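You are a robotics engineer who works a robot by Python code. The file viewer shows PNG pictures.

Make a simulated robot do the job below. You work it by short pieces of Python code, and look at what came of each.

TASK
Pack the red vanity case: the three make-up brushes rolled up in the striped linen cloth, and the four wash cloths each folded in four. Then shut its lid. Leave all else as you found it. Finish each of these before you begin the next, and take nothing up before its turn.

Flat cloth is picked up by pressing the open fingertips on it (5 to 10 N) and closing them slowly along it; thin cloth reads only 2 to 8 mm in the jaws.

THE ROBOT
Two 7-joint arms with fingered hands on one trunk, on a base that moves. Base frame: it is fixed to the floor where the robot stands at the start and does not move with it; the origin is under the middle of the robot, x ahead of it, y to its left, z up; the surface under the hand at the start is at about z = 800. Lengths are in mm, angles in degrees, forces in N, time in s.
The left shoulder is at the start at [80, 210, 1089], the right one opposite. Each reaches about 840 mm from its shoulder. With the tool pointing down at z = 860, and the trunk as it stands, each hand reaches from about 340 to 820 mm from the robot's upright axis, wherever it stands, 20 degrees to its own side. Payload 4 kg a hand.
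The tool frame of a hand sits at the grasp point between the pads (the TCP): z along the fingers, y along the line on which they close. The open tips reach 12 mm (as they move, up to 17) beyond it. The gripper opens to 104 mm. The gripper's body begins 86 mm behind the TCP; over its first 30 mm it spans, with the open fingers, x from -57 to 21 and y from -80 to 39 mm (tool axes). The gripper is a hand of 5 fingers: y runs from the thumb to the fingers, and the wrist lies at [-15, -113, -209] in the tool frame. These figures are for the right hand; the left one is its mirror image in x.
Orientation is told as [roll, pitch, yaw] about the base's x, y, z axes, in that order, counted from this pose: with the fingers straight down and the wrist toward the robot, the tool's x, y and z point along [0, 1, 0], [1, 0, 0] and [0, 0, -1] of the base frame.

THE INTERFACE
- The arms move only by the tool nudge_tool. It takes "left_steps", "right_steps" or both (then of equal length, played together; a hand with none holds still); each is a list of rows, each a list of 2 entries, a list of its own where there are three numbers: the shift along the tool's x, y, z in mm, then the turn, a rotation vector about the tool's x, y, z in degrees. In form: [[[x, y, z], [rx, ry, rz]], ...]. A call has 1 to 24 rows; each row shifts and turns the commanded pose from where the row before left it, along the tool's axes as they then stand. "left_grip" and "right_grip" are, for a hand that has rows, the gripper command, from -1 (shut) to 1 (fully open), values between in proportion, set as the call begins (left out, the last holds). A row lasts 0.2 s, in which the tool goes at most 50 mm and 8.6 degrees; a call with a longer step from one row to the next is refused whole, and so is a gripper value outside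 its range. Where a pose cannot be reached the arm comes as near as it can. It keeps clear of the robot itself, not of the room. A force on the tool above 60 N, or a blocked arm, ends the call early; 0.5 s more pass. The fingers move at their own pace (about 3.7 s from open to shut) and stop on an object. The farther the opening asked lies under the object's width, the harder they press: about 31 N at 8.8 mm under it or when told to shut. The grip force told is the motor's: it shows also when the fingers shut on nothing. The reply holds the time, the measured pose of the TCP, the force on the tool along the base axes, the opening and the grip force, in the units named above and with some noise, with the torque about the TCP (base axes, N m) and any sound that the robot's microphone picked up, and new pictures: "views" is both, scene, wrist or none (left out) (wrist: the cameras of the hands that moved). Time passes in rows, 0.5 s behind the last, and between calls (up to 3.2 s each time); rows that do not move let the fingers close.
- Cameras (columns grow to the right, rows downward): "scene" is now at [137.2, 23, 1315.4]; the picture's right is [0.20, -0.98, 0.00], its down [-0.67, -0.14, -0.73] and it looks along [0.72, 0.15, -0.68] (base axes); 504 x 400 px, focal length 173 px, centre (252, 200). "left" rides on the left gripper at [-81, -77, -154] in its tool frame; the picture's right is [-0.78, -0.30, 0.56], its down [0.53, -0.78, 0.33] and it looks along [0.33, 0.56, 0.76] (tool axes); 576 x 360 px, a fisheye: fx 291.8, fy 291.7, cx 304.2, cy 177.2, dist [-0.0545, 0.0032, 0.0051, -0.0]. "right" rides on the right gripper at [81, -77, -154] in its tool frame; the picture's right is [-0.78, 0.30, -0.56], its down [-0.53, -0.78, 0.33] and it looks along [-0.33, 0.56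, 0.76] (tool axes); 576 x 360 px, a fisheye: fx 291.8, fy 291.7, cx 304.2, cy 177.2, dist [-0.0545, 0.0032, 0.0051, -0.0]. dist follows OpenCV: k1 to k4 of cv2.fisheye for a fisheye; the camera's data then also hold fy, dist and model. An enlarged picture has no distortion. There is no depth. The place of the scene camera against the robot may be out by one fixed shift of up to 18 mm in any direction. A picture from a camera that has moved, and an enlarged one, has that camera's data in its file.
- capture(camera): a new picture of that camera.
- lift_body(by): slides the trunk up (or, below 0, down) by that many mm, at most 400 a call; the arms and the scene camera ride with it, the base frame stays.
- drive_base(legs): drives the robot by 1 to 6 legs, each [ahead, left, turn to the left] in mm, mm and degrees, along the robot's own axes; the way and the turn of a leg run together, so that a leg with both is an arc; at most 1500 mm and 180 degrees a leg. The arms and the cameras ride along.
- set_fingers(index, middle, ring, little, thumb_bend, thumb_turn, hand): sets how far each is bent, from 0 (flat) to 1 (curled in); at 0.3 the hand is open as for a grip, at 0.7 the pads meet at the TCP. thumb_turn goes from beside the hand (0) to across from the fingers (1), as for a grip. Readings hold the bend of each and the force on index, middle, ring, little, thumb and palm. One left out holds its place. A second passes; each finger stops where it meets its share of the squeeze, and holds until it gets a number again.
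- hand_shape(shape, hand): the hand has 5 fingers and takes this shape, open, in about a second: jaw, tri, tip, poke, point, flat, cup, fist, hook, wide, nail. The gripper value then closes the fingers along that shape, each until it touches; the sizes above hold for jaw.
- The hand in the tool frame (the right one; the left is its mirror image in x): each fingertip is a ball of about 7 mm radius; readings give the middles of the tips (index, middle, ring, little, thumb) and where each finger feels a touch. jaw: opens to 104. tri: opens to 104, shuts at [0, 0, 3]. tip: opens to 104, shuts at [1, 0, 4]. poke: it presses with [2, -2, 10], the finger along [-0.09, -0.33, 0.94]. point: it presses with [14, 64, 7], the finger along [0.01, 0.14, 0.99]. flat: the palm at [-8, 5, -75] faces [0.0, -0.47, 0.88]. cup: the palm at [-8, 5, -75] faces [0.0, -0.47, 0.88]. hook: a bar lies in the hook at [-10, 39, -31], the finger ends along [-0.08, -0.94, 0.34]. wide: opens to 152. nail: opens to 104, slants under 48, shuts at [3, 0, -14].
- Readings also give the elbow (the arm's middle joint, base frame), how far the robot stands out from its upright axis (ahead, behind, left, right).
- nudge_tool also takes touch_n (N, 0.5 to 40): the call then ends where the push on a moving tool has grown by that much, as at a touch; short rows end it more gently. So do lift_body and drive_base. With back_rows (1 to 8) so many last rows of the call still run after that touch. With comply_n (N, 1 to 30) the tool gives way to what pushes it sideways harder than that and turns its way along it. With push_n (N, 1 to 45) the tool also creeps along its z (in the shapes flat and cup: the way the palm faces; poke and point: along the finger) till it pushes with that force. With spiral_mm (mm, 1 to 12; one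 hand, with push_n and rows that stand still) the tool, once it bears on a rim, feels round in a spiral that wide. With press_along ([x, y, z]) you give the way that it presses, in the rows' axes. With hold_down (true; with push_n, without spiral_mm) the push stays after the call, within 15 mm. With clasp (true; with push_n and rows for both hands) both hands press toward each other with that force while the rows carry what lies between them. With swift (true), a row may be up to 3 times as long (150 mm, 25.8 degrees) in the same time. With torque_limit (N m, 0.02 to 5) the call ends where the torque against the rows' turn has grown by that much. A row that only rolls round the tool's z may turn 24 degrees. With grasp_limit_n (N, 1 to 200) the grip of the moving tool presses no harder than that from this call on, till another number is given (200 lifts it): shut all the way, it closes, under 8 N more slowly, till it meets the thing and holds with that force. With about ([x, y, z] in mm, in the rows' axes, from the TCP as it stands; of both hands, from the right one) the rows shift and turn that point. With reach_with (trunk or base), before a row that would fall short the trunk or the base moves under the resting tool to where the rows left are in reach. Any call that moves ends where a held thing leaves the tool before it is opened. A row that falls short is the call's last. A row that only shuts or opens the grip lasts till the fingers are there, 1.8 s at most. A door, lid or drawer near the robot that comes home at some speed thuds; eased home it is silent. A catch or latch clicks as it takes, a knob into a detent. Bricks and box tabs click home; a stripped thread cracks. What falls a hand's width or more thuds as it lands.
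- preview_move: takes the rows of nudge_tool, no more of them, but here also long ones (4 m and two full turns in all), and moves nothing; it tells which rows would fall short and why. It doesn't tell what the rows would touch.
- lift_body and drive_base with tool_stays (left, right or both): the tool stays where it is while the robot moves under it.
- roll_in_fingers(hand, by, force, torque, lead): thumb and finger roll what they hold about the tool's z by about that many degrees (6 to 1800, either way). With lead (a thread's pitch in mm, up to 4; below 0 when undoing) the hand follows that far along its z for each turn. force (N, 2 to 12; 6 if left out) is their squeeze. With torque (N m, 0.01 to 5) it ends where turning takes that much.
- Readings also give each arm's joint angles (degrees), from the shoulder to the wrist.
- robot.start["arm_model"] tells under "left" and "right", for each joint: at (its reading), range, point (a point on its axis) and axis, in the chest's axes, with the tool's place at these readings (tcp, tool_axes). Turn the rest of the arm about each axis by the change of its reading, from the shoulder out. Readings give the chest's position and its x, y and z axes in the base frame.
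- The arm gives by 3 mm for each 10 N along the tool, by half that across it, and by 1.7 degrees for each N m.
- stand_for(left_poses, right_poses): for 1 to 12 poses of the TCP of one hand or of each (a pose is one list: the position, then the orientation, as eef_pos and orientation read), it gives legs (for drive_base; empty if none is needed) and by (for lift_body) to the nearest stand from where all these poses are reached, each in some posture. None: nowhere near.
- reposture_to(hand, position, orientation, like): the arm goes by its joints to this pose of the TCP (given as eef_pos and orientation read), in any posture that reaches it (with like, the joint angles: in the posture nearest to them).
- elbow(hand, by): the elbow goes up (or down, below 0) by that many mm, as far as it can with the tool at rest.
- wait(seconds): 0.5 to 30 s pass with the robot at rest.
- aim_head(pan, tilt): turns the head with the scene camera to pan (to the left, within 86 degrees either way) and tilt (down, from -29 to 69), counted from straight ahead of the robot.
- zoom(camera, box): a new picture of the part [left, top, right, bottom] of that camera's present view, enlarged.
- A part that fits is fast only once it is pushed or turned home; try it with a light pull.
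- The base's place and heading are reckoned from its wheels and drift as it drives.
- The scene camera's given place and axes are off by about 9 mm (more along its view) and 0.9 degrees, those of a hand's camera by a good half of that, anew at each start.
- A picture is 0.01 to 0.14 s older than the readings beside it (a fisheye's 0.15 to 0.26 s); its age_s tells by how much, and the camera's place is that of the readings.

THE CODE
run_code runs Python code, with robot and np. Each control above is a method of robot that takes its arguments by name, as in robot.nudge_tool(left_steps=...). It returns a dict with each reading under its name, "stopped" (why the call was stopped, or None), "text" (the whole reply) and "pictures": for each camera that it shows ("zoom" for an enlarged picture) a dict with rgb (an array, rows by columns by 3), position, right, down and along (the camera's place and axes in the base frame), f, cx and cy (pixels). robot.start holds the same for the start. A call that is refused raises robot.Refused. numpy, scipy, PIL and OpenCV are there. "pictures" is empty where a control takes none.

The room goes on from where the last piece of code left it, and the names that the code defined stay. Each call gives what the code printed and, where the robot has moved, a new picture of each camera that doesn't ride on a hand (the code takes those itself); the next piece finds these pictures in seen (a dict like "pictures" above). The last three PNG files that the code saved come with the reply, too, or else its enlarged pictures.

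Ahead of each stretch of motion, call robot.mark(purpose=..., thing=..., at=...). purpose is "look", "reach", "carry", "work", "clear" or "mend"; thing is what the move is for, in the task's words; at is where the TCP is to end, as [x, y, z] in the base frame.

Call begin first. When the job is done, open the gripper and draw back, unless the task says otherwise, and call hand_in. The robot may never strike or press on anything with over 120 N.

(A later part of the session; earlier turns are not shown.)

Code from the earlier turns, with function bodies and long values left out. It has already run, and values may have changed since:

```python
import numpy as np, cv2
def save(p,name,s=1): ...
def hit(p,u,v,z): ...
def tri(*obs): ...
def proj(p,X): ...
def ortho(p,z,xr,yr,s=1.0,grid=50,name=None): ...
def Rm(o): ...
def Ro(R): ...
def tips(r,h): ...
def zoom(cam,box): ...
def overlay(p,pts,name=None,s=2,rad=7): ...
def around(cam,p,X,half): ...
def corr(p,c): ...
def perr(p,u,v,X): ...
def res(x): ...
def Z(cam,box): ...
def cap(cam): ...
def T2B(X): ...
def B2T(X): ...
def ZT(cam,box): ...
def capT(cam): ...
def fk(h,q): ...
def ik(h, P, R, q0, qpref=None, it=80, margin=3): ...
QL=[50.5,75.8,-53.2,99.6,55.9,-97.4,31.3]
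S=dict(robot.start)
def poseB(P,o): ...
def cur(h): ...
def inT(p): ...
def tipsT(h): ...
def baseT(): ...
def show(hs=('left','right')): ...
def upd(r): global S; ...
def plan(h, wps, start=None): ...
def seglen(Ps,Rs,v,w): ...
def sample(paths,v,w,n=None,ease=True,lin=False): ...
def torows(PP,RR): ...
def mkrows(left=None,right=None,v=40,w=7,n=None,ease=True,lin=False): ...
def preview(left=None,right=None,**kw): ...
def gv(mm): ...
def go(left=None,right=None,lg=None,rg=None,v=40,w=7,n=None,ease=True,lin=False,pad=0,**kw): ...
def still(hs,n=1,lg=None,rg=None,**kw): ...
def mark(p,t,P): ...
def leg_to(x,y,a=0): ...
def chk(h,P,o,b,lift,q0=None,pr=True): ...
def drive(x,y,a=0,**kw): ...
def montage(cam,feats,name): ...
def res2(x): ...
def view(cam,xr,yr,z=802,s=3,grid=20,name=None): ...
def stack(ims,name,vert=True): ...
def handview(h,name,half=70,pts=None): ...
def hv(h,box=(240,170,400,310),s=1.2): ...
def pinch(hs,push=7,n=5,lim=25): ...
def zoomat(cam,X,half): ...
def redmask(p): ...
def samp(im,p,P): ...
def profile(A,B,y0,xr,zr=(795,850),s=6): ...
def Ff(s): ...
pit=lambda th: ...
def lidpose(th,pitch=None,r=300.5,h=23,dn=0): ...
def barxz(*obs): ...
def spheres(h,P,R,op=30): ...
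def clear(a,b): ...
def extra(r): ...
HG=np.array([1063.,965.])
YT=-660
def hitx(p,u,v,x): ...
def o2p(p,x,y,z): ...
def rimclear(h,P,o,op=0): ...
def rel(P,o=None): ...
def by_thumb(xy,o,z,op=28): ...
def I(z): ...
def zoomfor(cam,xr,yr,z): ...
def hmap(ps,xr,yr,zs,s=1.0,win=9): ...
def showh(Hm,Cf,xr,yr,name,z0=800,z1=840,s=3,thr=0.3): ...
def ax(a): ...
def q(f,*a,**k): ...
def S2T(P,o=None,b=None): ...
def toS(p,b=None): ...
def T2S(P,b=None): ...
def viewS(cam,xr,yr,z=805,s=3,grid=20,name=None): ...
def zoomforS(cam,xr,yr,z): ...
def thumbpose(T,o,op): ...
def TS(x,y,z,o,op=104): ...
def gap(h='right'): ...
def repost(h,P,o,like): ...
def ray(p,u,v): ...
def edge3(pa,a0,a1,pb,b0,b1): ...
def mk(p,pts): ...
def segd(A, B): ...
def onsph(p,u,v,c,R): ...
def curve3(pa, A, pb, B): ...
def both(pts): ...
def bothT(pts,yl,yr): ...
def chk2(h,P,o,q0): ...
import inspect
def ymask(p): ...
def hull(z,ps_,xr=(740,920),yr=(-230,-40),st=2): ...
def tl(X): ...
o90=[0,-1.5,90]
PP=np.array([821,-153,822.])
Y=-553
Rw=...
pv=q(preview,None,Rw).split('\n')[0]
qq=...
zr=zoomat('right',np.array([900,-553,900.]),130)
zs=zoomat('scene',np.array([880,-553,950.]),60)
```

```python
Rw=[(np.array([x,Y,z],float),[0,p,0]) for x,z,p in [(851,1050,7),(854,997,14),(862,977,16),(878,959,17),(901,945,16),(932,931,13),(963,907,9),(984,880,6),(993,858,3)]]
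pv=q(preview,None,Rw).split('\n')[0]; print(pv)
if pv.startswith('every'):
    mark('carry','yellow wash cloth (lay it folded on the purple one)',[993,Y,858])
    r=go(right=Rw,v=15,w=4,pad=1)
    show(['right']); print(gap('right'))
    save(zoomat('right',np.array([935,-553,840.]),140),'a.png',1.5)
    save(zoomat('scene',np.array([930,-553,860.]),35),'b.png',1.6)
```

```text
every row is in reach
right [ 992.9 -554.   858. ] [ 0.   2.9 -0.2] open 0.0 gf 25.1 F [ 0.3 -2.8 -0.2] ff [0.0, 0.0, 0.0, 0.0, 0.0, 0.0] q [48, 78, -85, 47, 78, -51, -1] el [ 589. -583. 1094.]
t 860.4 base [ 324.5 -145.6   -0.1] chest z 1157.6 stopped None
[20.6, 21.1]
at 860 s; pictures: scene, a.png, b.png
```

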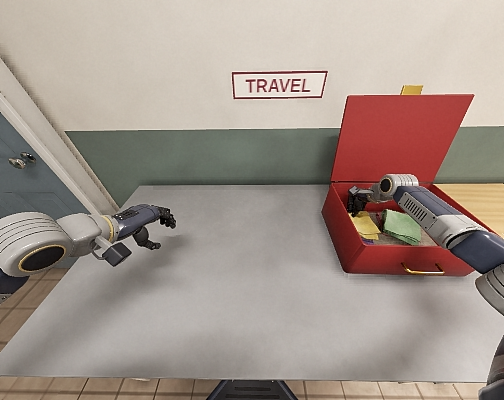

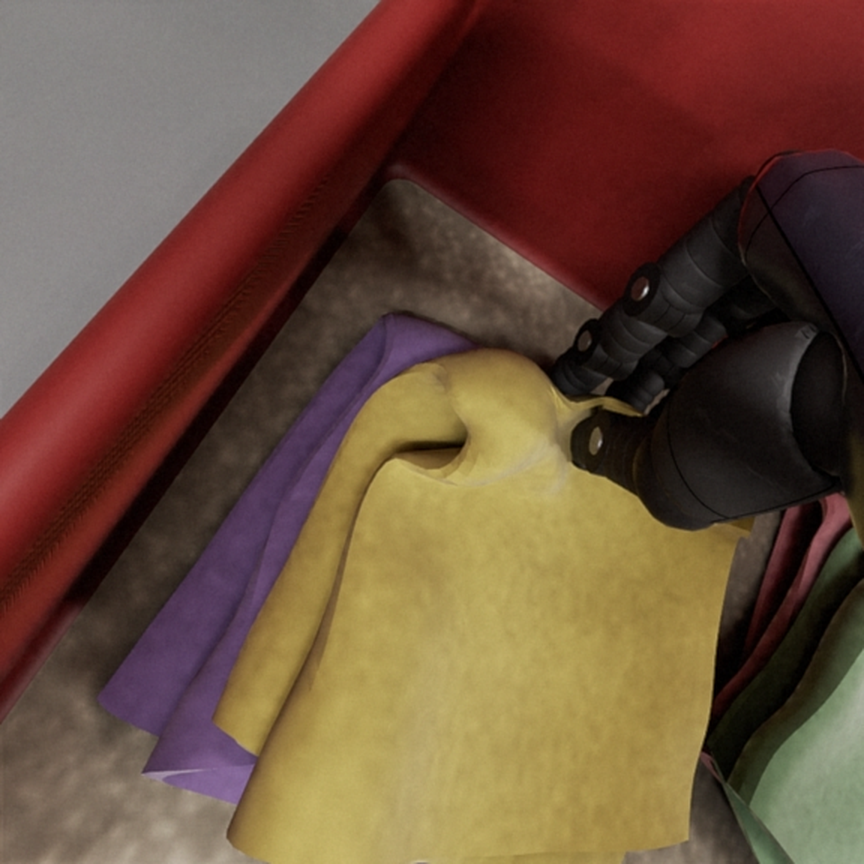

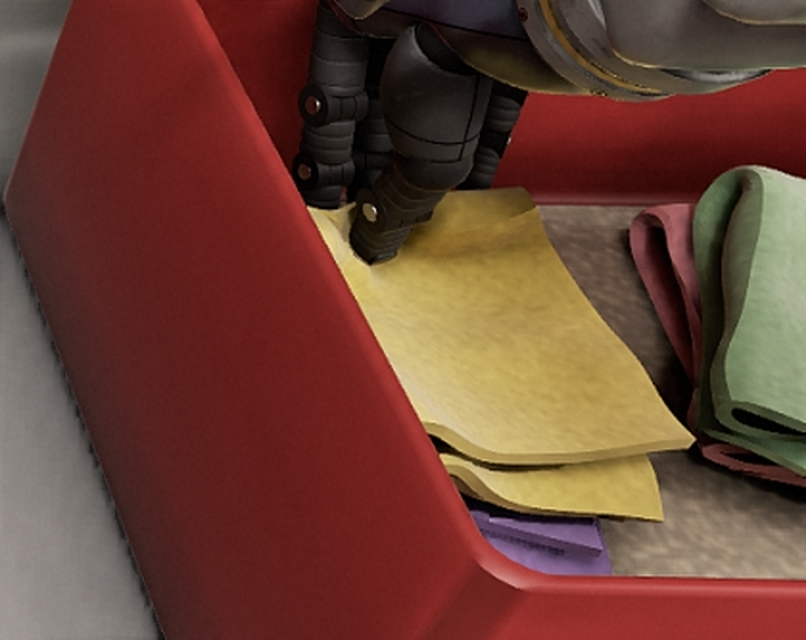

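```python
mark('clear','yellow wash cloth',[915,Y-10,1075])
r=go(right=[(np.array([988,Y,857.]),[0,0,0])],rg=26,n=3,pad=4)
show(['right'])
Rw=[(np.array([988,Y,900.]),[0,0,0]),(np.array([975,Y,970.]),[0,-2,0]),(np.array([925,Y-20,1060.]),[0,-10,0])]
r=go(right=Rw,v=20,w=5,pad=3)
show(['right'])
zr=zoomat('right',np.array([935,-560,835.]),90); zs=zoomat('scene',np.array([930,-600,840.]),40)
save(zr,'a.png',1.6); save(zs,'b.png',1.8)
```

```text
right [ 988.2 -553.8  857.1] [-0.1  0.   0. ] open 26.2 gf 0.0 F [ 0.3 -1.2 -0.7] ff [0.0, 0.0, 0.0, 0.1, 0.1, 0.0] q [51, 77, -86, 52, 76, -48, 2] el [ 574. -593. 1087.]
t 862.9 base [ 324.5 -145.6   -0.1] chest z 1157.6 stopped None
right [ 925.4 -573.1 1059.8] [ 0.1 -9.7 -0.2] open 26.0 gf 0.0 F [ 0.3 -0.4  0.4] ff [0.0, 0.0, 0.1, 0.1, 0.0, 0.0] q [69, 92, -74, 76, 82, -60, 8] el [ 493. -641. 1163.]
t 866.0 base [ 324.5 -145.6   -0.1] chest z 1159.0 stopped None
at 866 s; pictures: scene, a.png, b.png
```

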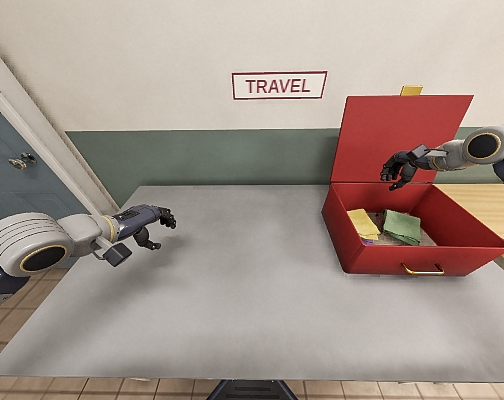

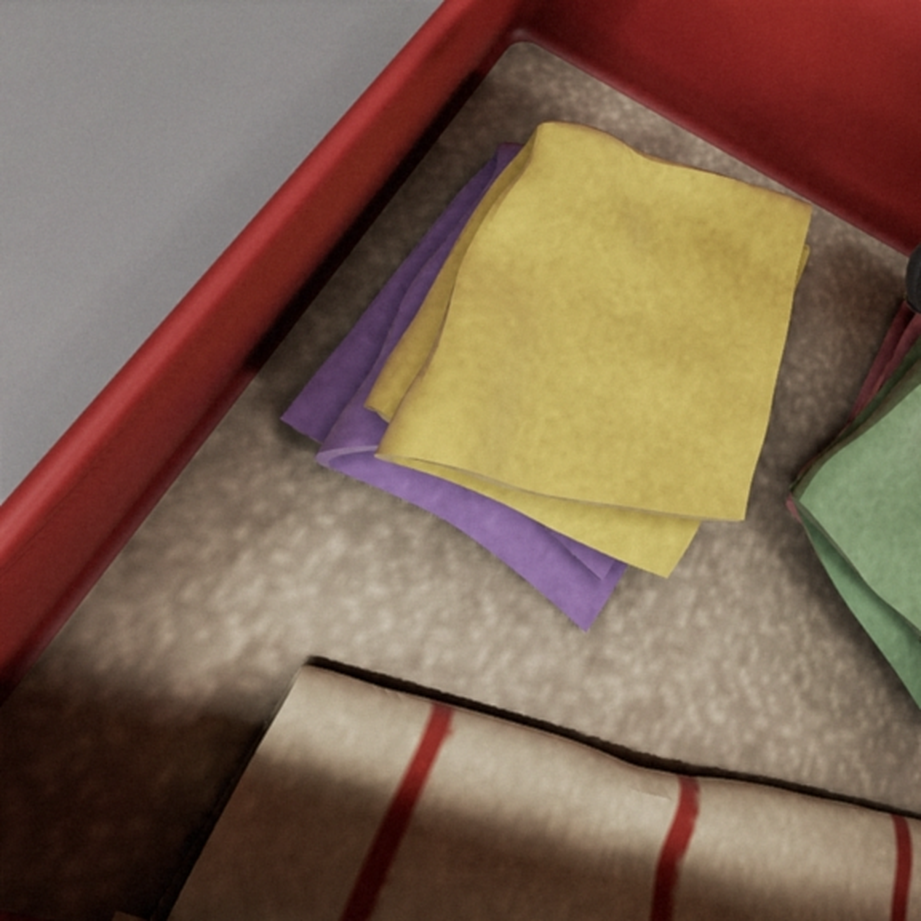

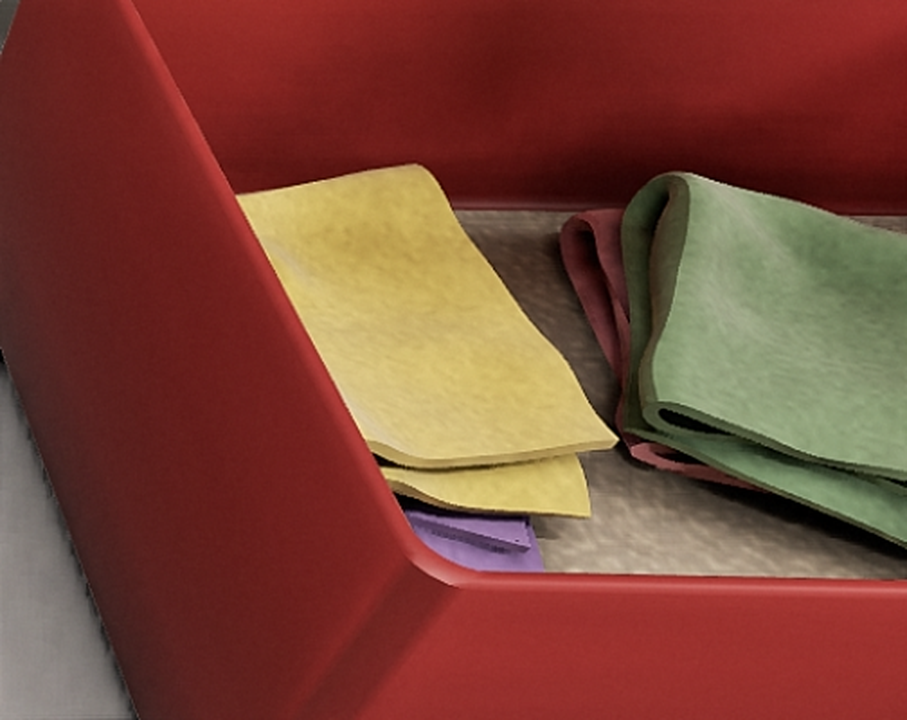

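```python
print('top corner',tri((zs,617/1.8,437/1.8),(zr,745/1.6,519/1.6)))
print('2nd corner',tri((zs,590/1.8,513/1.8),(zr,668/1.6,576/1.6)))
print('fold right',tri((zs,425/1.8,167/1.8),(zr,810/1.6,205/1.6)))
print('purple corner',tri((zs,530/1.8,548/1.8),(zr,602/1.6,578/1.6)))
for n_,u,v,z in [('top tube end',377,455,850),('bottom tube end',365,405,840),('fold left',545,123,850)]: print(n_,hit(zr,u/1.6,v/1.6,z).round())
a=zoomat('scene',np.array([895,-610,835.]),13); b=zoomat('right',np.array([895,-600,835.]),38)
save(a,'a.png',1.8); save(b,'b.png',1.5)
```

```text
top corner (array([ 895.3, -633.4,  845.1]), [0.0, 0.0])
2nd corner (array([ 872.8, -617.3,  833.9]), [0.2, 0.2])
fold right (array([1003.7, -608.3,  868.8]), [2.6, 2.6])
purple corner (array([ 867.2, -599.1,  822.7]), [0.7, 0.7])
top tube end [ 875. -511.  850.]
bottom tube end [ 888. -501.  840.]
fold left [ 994. -501.  850.]
at 866 s; pictures: a.png, b.png
```

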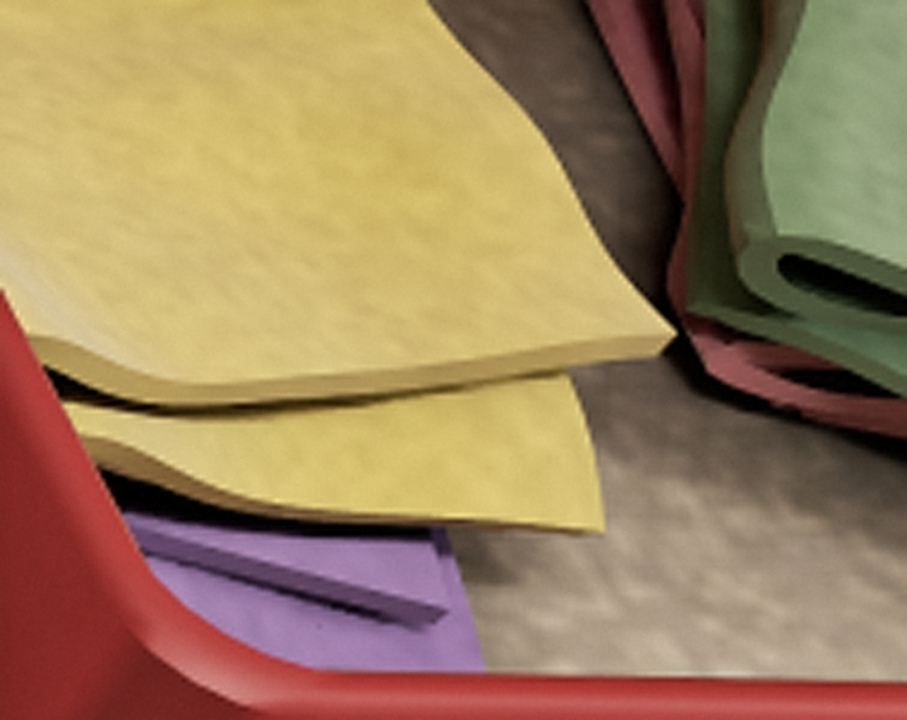

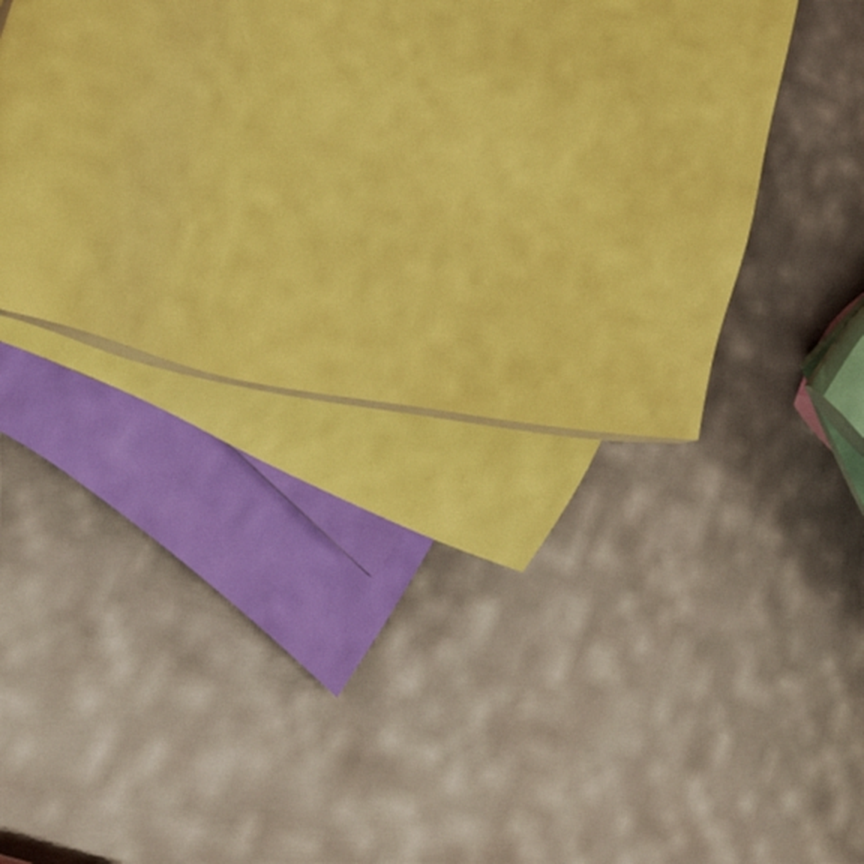

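```python
pr=capT('right'); save(pr,'a.png',1.8)
zs=zoomat('scene',np.array([930,-680,850.]),75); save(zs,'b.png',2)
zs3=zoomat('scene',np.array([1120,-660,1150.]),85); save(zs3,'c.png',2)
print(HG)
```

```text
[1063.  965.]
at 866 s; pictures: a.png, b.png, c.png
```

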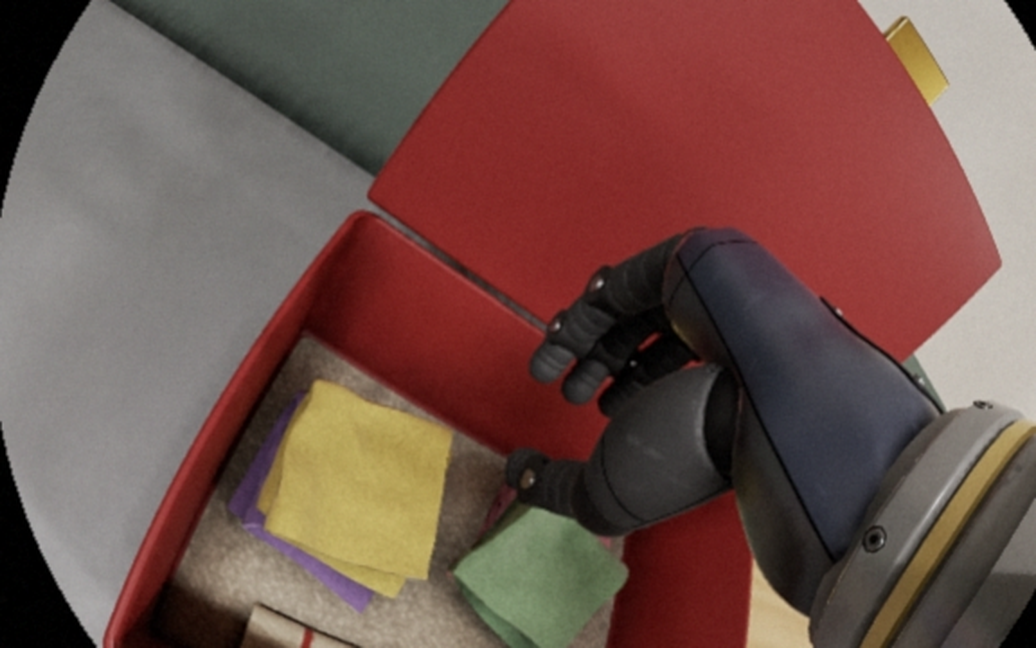

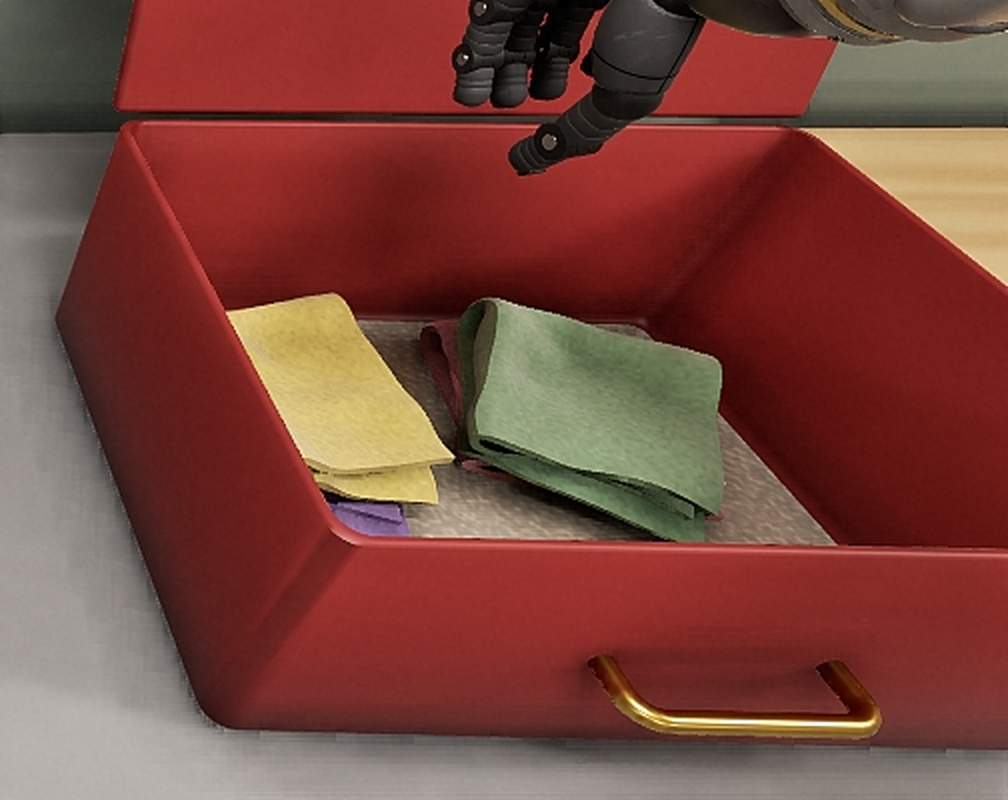

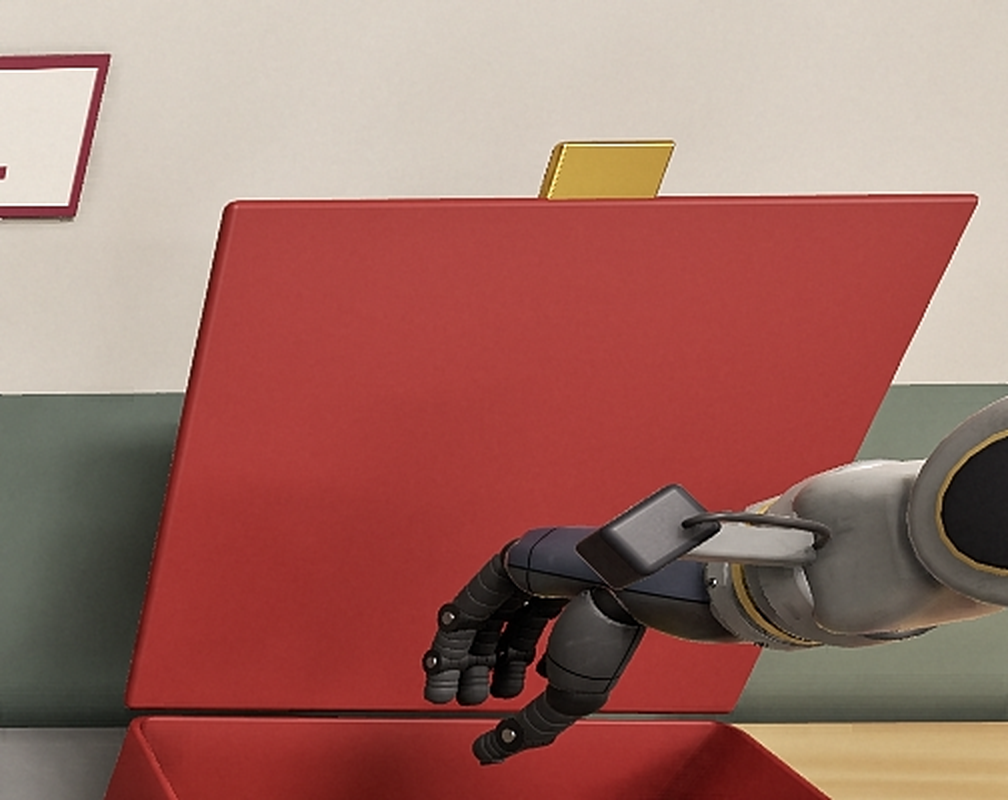

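```python
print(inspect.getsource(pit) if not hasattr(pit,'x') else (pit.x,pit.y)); print(YT)
Xt=np.array([1145,-660,1262.])
a=zoomat('scene',Xt,22); b=zoomat('right',Xt,40)
save(a,'a.png',1.8); save(b,'b.png',1.5)
print('lid top right',tri((zs3,977/2,197/2),(pr,1000/1.8,264/1.8)))
print('lid bottom left',tri((zs3,126/2,706/2),(pr,368/1.8,198/1.8)))
print({k:v for k,v in S.items() if 'out' in k or 'stand' in k})
print(robot.start['arm_model']['right']['range'])
```

```text
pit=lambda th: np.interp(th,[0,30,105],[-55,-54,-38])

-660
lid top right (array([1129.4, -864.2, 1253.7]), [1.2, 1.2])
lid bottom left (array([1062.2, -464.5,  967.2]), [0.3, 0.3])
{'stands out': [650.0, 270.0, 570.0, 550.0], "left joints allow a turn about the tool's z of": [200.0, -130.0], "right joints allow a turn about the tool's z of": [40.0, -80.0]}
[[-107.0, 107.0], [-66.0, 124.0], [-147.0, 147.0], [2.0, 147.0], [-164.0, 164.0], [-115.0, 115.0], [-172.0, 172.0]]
at 866 s; pictures: a.png, b.png
```

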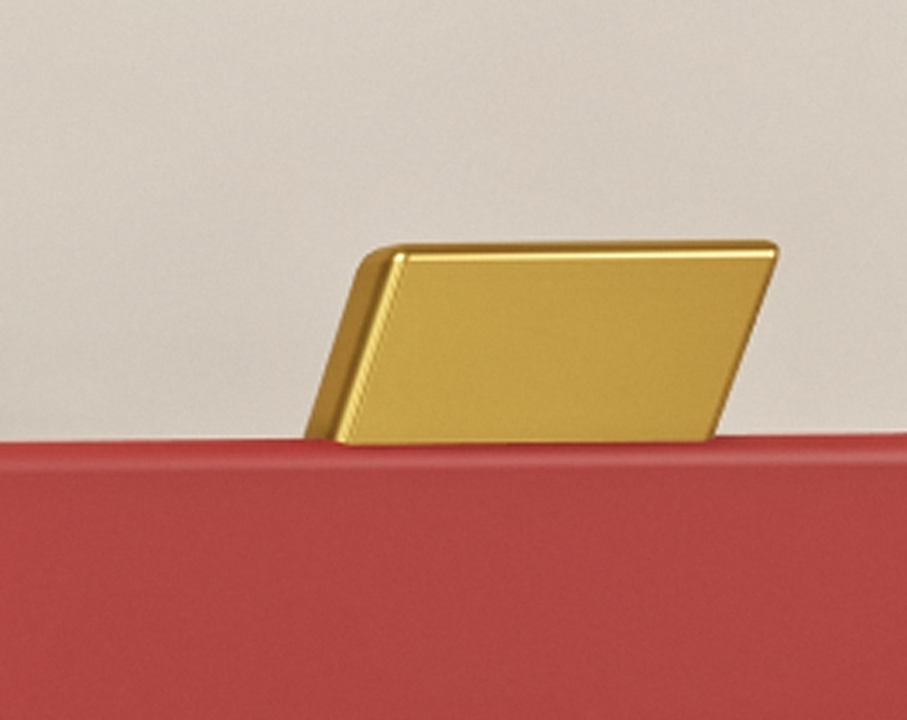

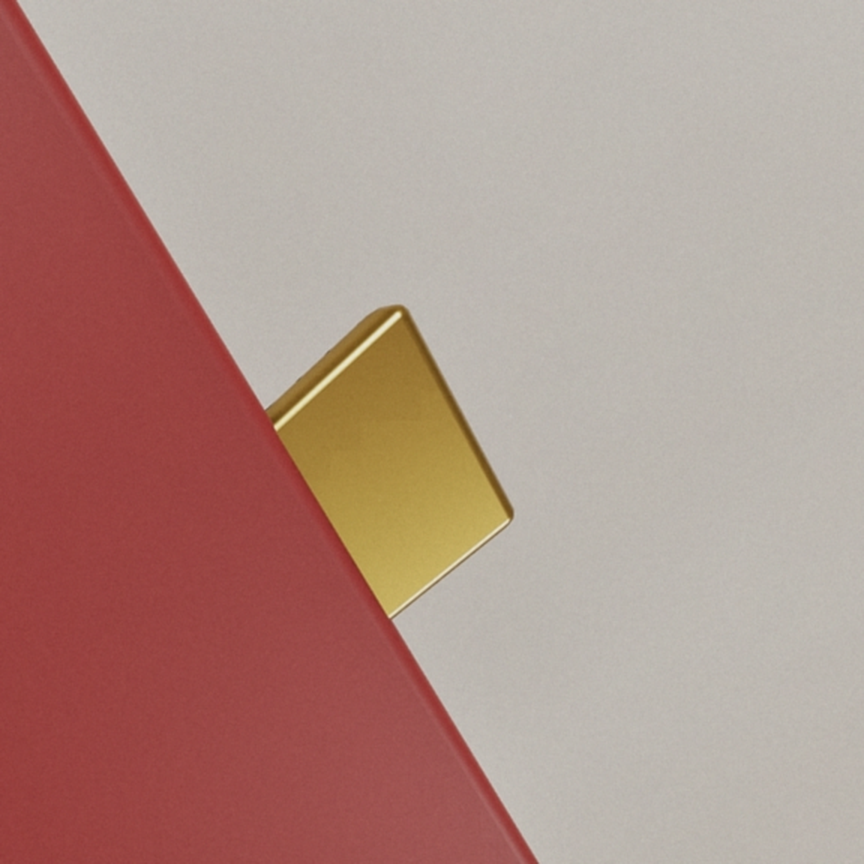

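```python
print('tab top-left',tri((a,399/1.8,252/1.8),(b,402/1.5,309/1.5)))
print('tab top-right',tri((a,777/1.8,246/1.8),(b,513/1.5,517/1.5)))
print('tab base-left',tri((a,340/1.8,441/1.8),(b,275/1.5,428/1.5)))
def lp(th,yaw=0,pitch=None,**k):
    P,o=lidpose(th,pitch,**k); return np.array(P)+[-5,0,0],[0,o[1],yaw]
q0=np.array([69, 92, -74, 76, 82, -60, 8.])
for by,lift in [(-146,68),(-146,130),(-200,68),(-240,68),(-280,68),(-240,120)]:
  for yaw in (0,-15):
    qq=q0.copy(); out=[]
    for th in (105,90,70,50,30,15,0):
        P,o=lp(th,yaw); qq,ep,er,W=chk('right',P,o,(324.5,by,0),lift,qq,pr=False); out.append((th,round(ep),int(qq[3]),int(qq[0]),int(qq[5])))
    print(by,lift,yaw,out)
```

```text
tab top-left (array([1136.7, -634.3, 1279.7]), [0.3, 0.3])
tab top-right (array([1135.2, -690.2, 1280. ]), [0.5, 0.5])
tab base-left (array([1129.5, -634. , 1255.7]), [0.2, 0.2])
-146 68 0 [(105, 22, 5, 31, -38), (90, 0, 26, 43, -49), (70, 0, 63, 59, -56), (50, 0, 86, 70, -59), (30, 0, 99, 78, -61), (15, 0, 101, 82, -64), (0, 0, 96, 83, -66)]
-146 68 -15 [(105, 10, 5, 28, -33), (90, 0, 41, 45, -44), (70, 0, 74, 61, -53), (50, 0, 97, 74, -54), (30, 0, 110, 85, -49), (15, 0, 113, 88, -50), (0, 0, 107, 85, -50)]
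-146 130 0 [(105, 13, 5, 32, -37), (90, 0, 36, 45, -46), (70, 0, 69, 60, -52), (50, 0, 89, 72, -55), (30, 0, 98, 79, -59), (15, 0, 96, 82, -64), (0, 0, 89, 83, -66)]
-146 130 -15 [(105, 0, 5, 28, -31), (90, 0, 49, 48, -41), (70, 0, 79, 63, -48), (50, 0, 99, 77, -48), (30, 0, 109, 88, -44), (15, 0, 108, 85, -48), (0, 0, 100, 84, -49)]
-200 68 0 [(105, 8, 5, 28, -40), (90, 0, 41, 43, -49), (70, 0, 74, 58, -56), (50, 0, 96, 70, -58), (30, 0, 110, 80, -59), (15, 0, 111, 83, -62), (0, 0, 106, 84, -64)]
-200 68 -15 [(105, 0, 11, 26, -37), (90, 0, 51, 44, -49), (70, 0, 82, 59, -57), (50, 0, 105, 71, -59), (30, 0, 120, 84, -52), (15, 0, 122, 86, -51), (0, 0, 117, 81, -49)]
-240 68 0 [(105, 0, 7, 25, -42), (90, 0, 49, 43, -50), (70, 0, 80, 57, -56), (50, 0, 103, 69, -58), (30, 0, 117, 81, -57), (15, 0, 119, 84, -61), (0, 0, 113, 83, -63)]
-240 68 -15 [(105, 0, 22, 27, -41), (90, 0, 56, 42, -52), (70, 0, 86, 56, -61), (50, 0, 110, 68, -63), (30, 0, 126, 82, -54), (15, 0, 129, 81, -51), (0, 0, 122, 75, -46)]
-280 68 0 [(105, 0, 21, 27, -43), (90, 0, 55, 42, -50), (70, 0, 85, 55, -58), (50, 0, 108, 68, -60), (30, 0, 123, 81, -56), (15, 0, 126, 82, -60), (0, 0, 120, 79, -62)]
-280 68 -15 [(105, 0, 29, 26, -44), (90, 0, 60, 40, -55), (70, 0, 90, 53, -65), (50, 0, 114, 65, -68), (30, 0, 131, 79, -58), (15, 0, 134, 74, -50), (0, 0, 127, 66, -40)]
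-240 120 0 [(105, 0, 22, 30, -40), (90, 0, 55, 45, -46), (70, 0, 84, 59, -52), (50, 0, 105, 72, -53), (30, 0, 116, 82, -55), (15, 0, 115, 82, -61), (0, 0, 107, 83, -64)]
-240 120 -15 [(105, 0, 32, 31, -39), (90, 0, 62, 44, -50), (70, 0, 91, 58, -58), (50, 0, 113, 71, -57), (30, 0, 125, 85, -47), (15, 0, 124, 75, -46), (0, 0, 115, 76, -44)]
at 866 s; pictures: none, as the robot has not moved
```

```python
HG2=np.array([1056.5,965.]); YT2=-657
def lid2(th,rt,nt,op,pitch,y=None):
    t=np.radians(th); er=np.array([-np.cos(t),0,np.sin(t)]); en=np.array([np.sin(t),0,np.cos(t)])
    o=[0,pitch,-1]; tip=np.array([HG2[0],YT2 if y is None else y,HG2[1]])+rt*er+nt*en
    return tip-Rm(o)@np.array([0,-(op/2+7.5),3]),o
def lidclear(th,P,o,op):
    c,rr=spheres('right',np.array(P,float),Rm(o),op); t=np.radians(th)
    d=c[:,[0,2]]-HG2; r_=d@[-np.cos(t),np.sin(t)]; n_=d@[np.sin(t),np.cos(t)]
    def box(r0,r1,n0,n1,y0,y1): return np.sqrt(np.maximum(np.maximum(r0-r_,r_-r1),0)**2+np.maximum(np.maximum(n0-n_,n_-n1),0)**2+np.maximum(np.maximum(y0-c[:,1],c[:,1]-y1),0)**2)-rr
    dd=np.minimum(box(0,299,-0.5,10,-864,-462),box(299,325,1.5,10,-692,-632))
    return dict(fing=round(dd[:20].min(),1),tip=(round(r_[0]),round(n_[0])),thumb=round(dd[20:26].min(),1),rest=round(dd[26:].min()))
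arc=[(104,262,-9,-40),(95,266,-8,-40),(85,272,-8,-41),(72,281,-8,-43),(58,291,-8,-46),(44,301,-7.5,-50),(30,309,-7,-53),(17,313,-6.5,-55),(8,314,-6.5,-55),(2,314,-6.5,-55)]
for th,rt,nt,p in arc:
    P,o=lid2(th,rt,nt,44,p); print(th,P.round(),p,lidclear(th,P,o,44))
P104,o104=lid2(104,262,-9,44,-40)
app=[(np.array([985,-657,1200.]),[0,-30,-1]),(np.array([1075,-657,1280.]),[0,-40,-1]),(np.array([1124,-657,1274.]),[0,-40,-1]),(P104,o104)]
for P,o in app: print(P.round(),lidclear(104,P,o,64))
for BY in (-290,-320):
    sh=np.array([0,-145.6-BY,0])
    W=[(P+sh,o) for P,o in app]+[(lid2(th,rt,nt,44,p)[0]+sh,[0,p,-1]) for th,rt,nt,p in arc[1:]]
    W.append((W[-1][0]+[-10,0,-40],W[-1][1])); W.append((W[-1][0]+[-40,0,50],W[-1][1]))
    print(BY,q(preview,None,W).split('\n')[0][:400])
    qq=q0.copy()
    for P,o in W[1::2]: qq,ep,er,_=chk('right',P-sh,o,(324.5,BY,0),68,qq)
```

```text
104 [1132. -657. 1243.] -40 {'fing': np.float64(0.7), 'tip': (309, 26), 'thumb': np.float64(0.2), 'rest': 45}
95 [1092. -657. 1252.] -40 {'fing': np.float64(8.4), 'tip': (307, 34), 'thumb': np.float64(-0.9), 'rest': 37}
85 [1045. -657. 1257.] -41 {'fing': np.float64(15.1), 'tip': (306, 40), 'thumb': np.float64(-0.9), 'rest': 34}
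72 [ 982. -657. 1252.] -43 {'fing': np.float64(22.7), 'tip': (305, 46), 'thumb': np.float64(-1.0), 'rest': 37}
58 [ 914. -657. 1231.] -46 {'fing': np.float64(28.8), 'tip': (304, 49), 'thumb': np.float64(-1.0), 'rest': 44}
44 [ 851. -657. 1193.] -50 {'fing': np.float64(33.3), 'tip': (304, 51), 'thumb': np.float64(-1.2), 'rest': 51}
30 [ 801. -657. 1139.] -53 {'fing': np.float64(33.8), 'tip': (301, 51), 'thumb': np.float64(0.0), 'rest': 57}
17 [ 770. -657. 1076.] -55 {'fing': np.float64(31.8), 'tip': (294, 49), 'thumb': np.float64(-0.5), 'rest': 60}
8 [ 759. -657. 1028.] -55 {'fing': np.float64(28.1), 'tip': (286, 45), 'thumb': np.float64(-0.4), 'rest': 60}
2 [ 757. -657.  995.] -55 {'fing': np.float64(25.0), 'tip': (281, 42), 'thumb': np.float64(-0.4), 'rest': 60}
[ 985. -657. 1200.] {'fing': np.float64(87.8), 'tip': (235, -95), 'thumb': np.float64(143.7), 'rest': 161}
[1075. -657. 1280.] {'fing': np.float64(29.4), 'tip': (339, -32), 'thumb': np.float64(70.2), 'rest': 113}
[1124. -657. 1274.] {'fing': np.float64(14.4), 'tip': (345, 17), 'thumb': np.float64(21.3), 'rest': 72}
[1132. -657. 1243.] {'fing': np.float64(5.7), 'tip': (317, 32), 'thumb': np.float64(6.1), 'rest': 45}
-290 every row is in reach
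r [1075. -657. 1280.] [  0 -40  -1] OK [ 39  95 -43  52  54 -52   5] el [ 625. -702. 1171.] wr [ 850. -668. 1367.]
r [1132. -657. 1243.] [  0 -40  -1] OK [ 31  96 -45  35  58 -42  -3] el [ 650. -669. 1174.] wr [ 907. -668. 1330.]
r [1045. -657. 1257.] [  0 -41  -1] OK [ 45  89 -43  65  51 -54  10] el [ 605. -722. 1137.] wr [ 819. -668. 1340.]
r [ 914. -657. 1231.] [  0 -46  -1] OK [ 61  73 -38 100  48 -63  16] el [ 526. -754. 1052.] wr [ 681. -668. 1295.]
r [ 801. -657. 1139.] [  0 -53  -1] OK [ 81  38 -40 127  52 -59  -2] el [ 417. -674.  911.] wr [ 562. -668. 1174.]
r [ 759. -657. 1028.] [  0 -55  -1] OK [ 79   0 -24 128  68 -61 -47] el [ 390. -482.  857.] wr [ 519. -668. 1055.]
r [ 747. -657.  955.] [  0 -55  -1] OK [ 79 -12 -18 120  78 -62 -70] el [ 380. -421.  868.] wr [ 507. -668.  982.]
-320 every row is in reach
r [1075. -657. 1280.] [  0 -40  -1] OK [ 38  95 -45  55  51 -53  11] el [ 630. -726. 1171.] wr [ 850. -668. 1367.]
r [1132. -657. 1243.] [  0 -40  -1] OK [ 30  95 -48  39  53 -43   4] el [ 653. -695. 1172.] wr [ 907. -668. 1330.]
r [1045. -657. 1257.] [  0 -41  -1] OK [ 43  89 -44  68  48 -55  15] el [ 611. -746. 1138.] wr [ 819. -668. 1340.]
r [ 914. -657. 1231.] [  0 -46  -1] OK [ 59  73 -39 103  44 -65  21] el [ 537. -780. 1056.] wr [ 681. -668. 1295.]
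r [ 801. -657. 1139.] [  0 -53  -1] OK [ 80  38 -44 131  44 -59   5] el [ 420. -705.  912.] wr [ 562. -668. 1174.]
r [ 759. -657. 1028.] [  0 -55  -1] OK [ 74  -6 -24 132  63 -59 -47] el [ 381. -485.  861.] wr [ 519. -668. 1055.]
r [ 747. -657.  955.] [  0 -55  -1] OK [ 75 -18 -17 124  77 -59 -72] el [ 366. -424.  878.] wr [ 507. -668.  982.]
at 866 s; pictures: scene
```

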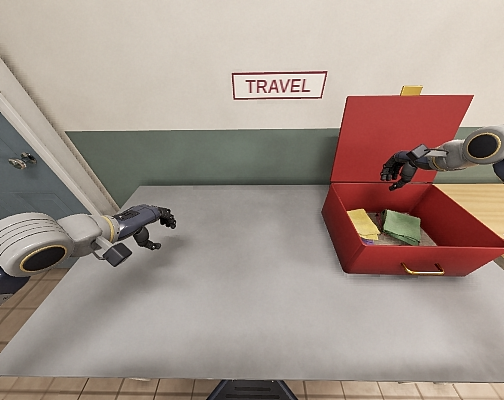

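```python
print(QL)
def lid2(th,rt,nt,op,pitch,yaw=-1,y=None):
    t=np.radians(th); er=np.array([-np.cos(t),0,np.sin(t)]); en=np.array([np.sin(t),0,np.cos(t)])
    o=[0,pitch,yaw]; tip=np.array([HG2[0],YT2 if y is None else y,HG2[1]])+rt*er+nt*en
    return tip-Rm(o)@np.array([0,-(op/2+7.5),3]),o
for bx,BY,lift,yw,pe in [(324.5,-270,68,0,-55),(324.5,-270,68,20,-55),(324.5,-260,110,20,-55),(324.5,-260,110,20,-45),(324.5,-215,160,10,-50),(300,-330,160,20,-50),(324.5,-270,68,25,-42)]:
    print('---',bx,BY,lift,yw,pe)
    qq=q0.copy()
    for th,rt,nt,p,y_ in [(104,262,-9,-40,-1),(72,281,-8,-43,yw*.3),(44,301,-7.5,max(-50,pe),yw*.7),(17,313,-6.5,pe,yw),(-4,318,-6.5,pe,yw)]:
        P,o=lid2(th,rt,nt,44,p,y_); qq,ep,er,_=chk('right',P,o,(bx,BY,0),lift,qq)
```

```text
[50.5, 75.8, -53.2, 99.6, 55.9, -97.4, 31.3]
--- 324.5 -270 68 0 -55
r [1132. -657. 1243.] [  0 -40  -1] OK [ 32  96 -44  32  60 -42  -8] el [ 649. -651. 1177.] wr [ 907. -668. 1330.]
r [ 982. -657. 1252.] [  0. -43.   0.] OK [ 54  82 -38  80  53 -59   9] el [ 565. -727. 1100.] wr [ 753. -672. 1328.]
r [ 851. -657. 1193.] [  0. -50.   0.] OK [ 72  58 -35 113  53 -61   6] el [ 468. -717.  983.] wr [ 615. -672. 1241.]
r [ 770. -657. 1076.] [  0 -55   0] OK [ 84  16 -30 126  66 -61 -32] el [ 399. -546.  863.] wr [ 530. -672. 1103.]
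r [ 754. -657.  962.] [  0 -55   0] OK [ 81  -6 -20 117  79 -63 -67] el [ 388. -432.  861.] wr [ 515. -672.  989.]
--- 324.5 -270 68 20 -55
r [1132. -657. 1243.] [  0 -40  -1] OK [ 32  96 -44  32  60 -42  -8] el [ 649. -651. 1177.] wr [ 907. -668. 1330.]
r [ 981. -655. 1252.] [  0. -43.   6.] OK [ 53  81 -35  76  61 -59  -1] el [ 568. -724. 1095.] wr [ 756. -693. 1328.]
r [ 851. -653. 1193.] [  0. -50.  14.] OK [ 68  56 -26 103  74 -66 -15] el [ 485. -706.  975.] wr [ 625. -724. 1241.]
r [ 769. -652. 1076.] [  0 -55  20] OK [ 78  26 -20 111  90 -75 -44] el [ 420. -594.  879.] wr [ 549. -747. 1103.]
r [ 753. -652.  962.] [  0 -55  20] OK [ 83   9 -21 103  92 -81 -68] el [ 399. -512.  858.] wr [ 533. -747.  989.]
--- 324.5 -260 110 20 -55
r [1132. -657. 1243.] [  0 -40  -1] OK [ 34  91 -44  36  60 -39  -9] el [ 642. -651. 1189.] wr [ 907. -668. 1330.]
r [ 981. -655. 1252.] [  0. -43.   6.] OK [ 55  75 -37  79  61 -56  -4] el [ 554. -713. 1106.] wr [ 756. -693. 1328.]
r [ 851. -653. 1193.] [  0. -50.  14.] OK [ 70  49 -27 104  75 -64 -22] el [ 468. -676.  989.] wr [ 625. -724. 1241.]
r [ 769. -652. 1076.] [  0 -55  20] OK [ 79  21 -21 107  91 -76 -54] el [ 412. -560.  912.] wr [ 549. -747. 1103.]
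r [ 753. -652.  962.] [  0 -55  20] OK [ 83   8 -20  96  93 -82 -77] el [ 398. -494.  899.] wr [ 533. -747.  989.]
--- 324.5 -260 110 20 -45
r [1132. -657. 1243.] [  0 -40  -1] OK [ 34  91 -44  36  60 -39  -9] el [ 642. -651. 1189.] wr [ 907. -668. 1330.]
r [ 981. -655. 1252.] [  0. -43.   6.] OK [ 55  75 -37  79  61 -56  -4] el [ 554. -713. 1106.] wr [ 756. -693. 1328.]
r [ 853. -652. 1192.] [  0. -45.  14.] OK [ 70  53 -29 102  74 -68 -18] el [ 474. -690. 1006.] wr [ 632. -722. 1259.]
r [ 773. -651. 1073.] [  0 -45  20] OK [ 81  28 -26 108  84 -79 -44] el [ 414. -594.  925.] wr [ 561. -743. 1141.]
r [ 757. -651.  959.] [  0 -45  20] OK [ 84  11 -25 101  83 -82 -67] el [ 398. -512.  901.] wr [ 545. -743. 1027.]
--- 324.5 -215 160 10 -50
r [1132. -657. 1243.] [  0 -40  -1] OK [ 36  86 -40  32  66 -36 -22] el [ 636. -611. 1214.] wr [ 907. -668. 1330.]
r [ 982. -656. 1252.] [  0. -43.   3.] OK [ 59  69 -38  78  62 -51 -11] el [ 532. -668. 1126.] wr [ 754. -683. 1328.]
r [ 851. -655. 1193.] [  0. -50.   7.] OK [ 74  42 -30 102  73 -59 -29] el [ 443. -609. 1014.] wr [ 619. -698. 1241.]
r [ 772. -654. 1075.] [  0 -50  10] OK [ 83  18 -23 103  83 -72 -58] el [ 403. -500.  957.] wr [ 542. -709. 1122.]
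r [ 756. -654.  961.] [  0 -50  10] OK [ 85   7 -20  91  87 -75 -81] el [ 397. -444.  949.] wr [ 526. -709. 1008.]
--- 300 -330 160 20 -50
r [1132. -657. 1243.] [  0 -40  -1] OK [ 29  86 -52  40  49 -33   7] el [ 630. -700. 1217.] wr [ 907. -668. 1330.]
r [ 981. -655. 1252.] [  0. -43.   6.] OK [ 52  70 -46  85  48 -49   9] el [ 538. -768. 1134.] wr [ 756. -693. 1328.]
r [ 851. -653. 1193.] [  0. -50.  14.] OK [ 70  41 -43 111  64 -52 -16] el [ 428. -723. 1014.] wr [ 625. -724. 1241.]
r [ 771. -651. 1075.] [  0 -50  20] OK [ 78  10 -31 113  79 -70 -55] el [ 375. -576.  950.] wr [ 554. -745. 1122.]
r [ 755. -651.  961.] [  0 -50  20] OK [ 78  -3 -25 100  83 -74 -81] el [ 362. -508.  950.] wr [ 538. -745. 1008.]
--- 324.5 -270 68 25 -42
r [1132. -657. 1243.] [  0 -40  -1] OK [ 32  96 -44  32  60 -42  -8] el [ 649. -651. 1177.] wr [ 907. -668. 1330.]
r [ 981. -654. 1252.] [  0. -43.   8.] OK [ 53  81 -34  75  63 -59  -4] el [ 569. -723. 1094.] wr [ 757. -699. 1328.]
r [ 854. -651. 1191.] [  0. -42.  18.] OK [ 66  63 -25  98  76 -74 -14] el [ 501. -721. 1005.] wr [ 641. -733. 1270.]
r [ 773. -649. 1072.] [  0 -42  25] OK [ 77  38 -24 107  86 -83 -36] el [ 433. -649.  909.] wr [ 573. -757. 1152.]
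r [ 758. -649.  958.] [  0 -42  25] OK [ 83  19 -27 104  84 -85 -57] el [ 403. -563.  868.] wr [ 558. -757. 1038.]
at 866 s; pictures: none, as the robot has not moved
```

```python
mark('reach',"the vanity case's lid (stand for shutting it)",[925,-708,1060])
r=drive(324.5,-280,0)
show(['left','right'])
Xt=np.array([1135,-662,1268.])
a=zoomat('scene',Xt,22); b=zoomat('right',Xt,40)
save(a,'a.png',1.8); save(b,'b.png',1.5)
save(zoomat('scene',np.array([915,-660,850.]),75),'c.png',2)
```

```text
left [772.  -45.1 999.7] [  0.1 -14.5 -19.9] open 46.2 gf 0.1 F [ 0.4 -0.3  0.5] ff [0.0, 0.1, 0.0, 0.0, 0.0, 0.1] q [84, 75, -78, 127, 67, -60, 22] el [ 417.  222. 1078.]
right [ 925.3 -708.1 1059.8] [ 0.1 -9.7 -0.3] open 26.0 gf 0.1 F [ 1.6 -1.1 -1. ] ff [0.0, 0.0, 0.0, 0.0, 0.0, 0.0] q [69, 92, -74, 76, 82, -60, 8] el [ 493. -775. 1163.]
t 867.9 base [ 322.5 -276.7   -0.3] chest z 1159.0 stopped None
at 868 s; pictures: scene, a.png, b.png, c.png
```

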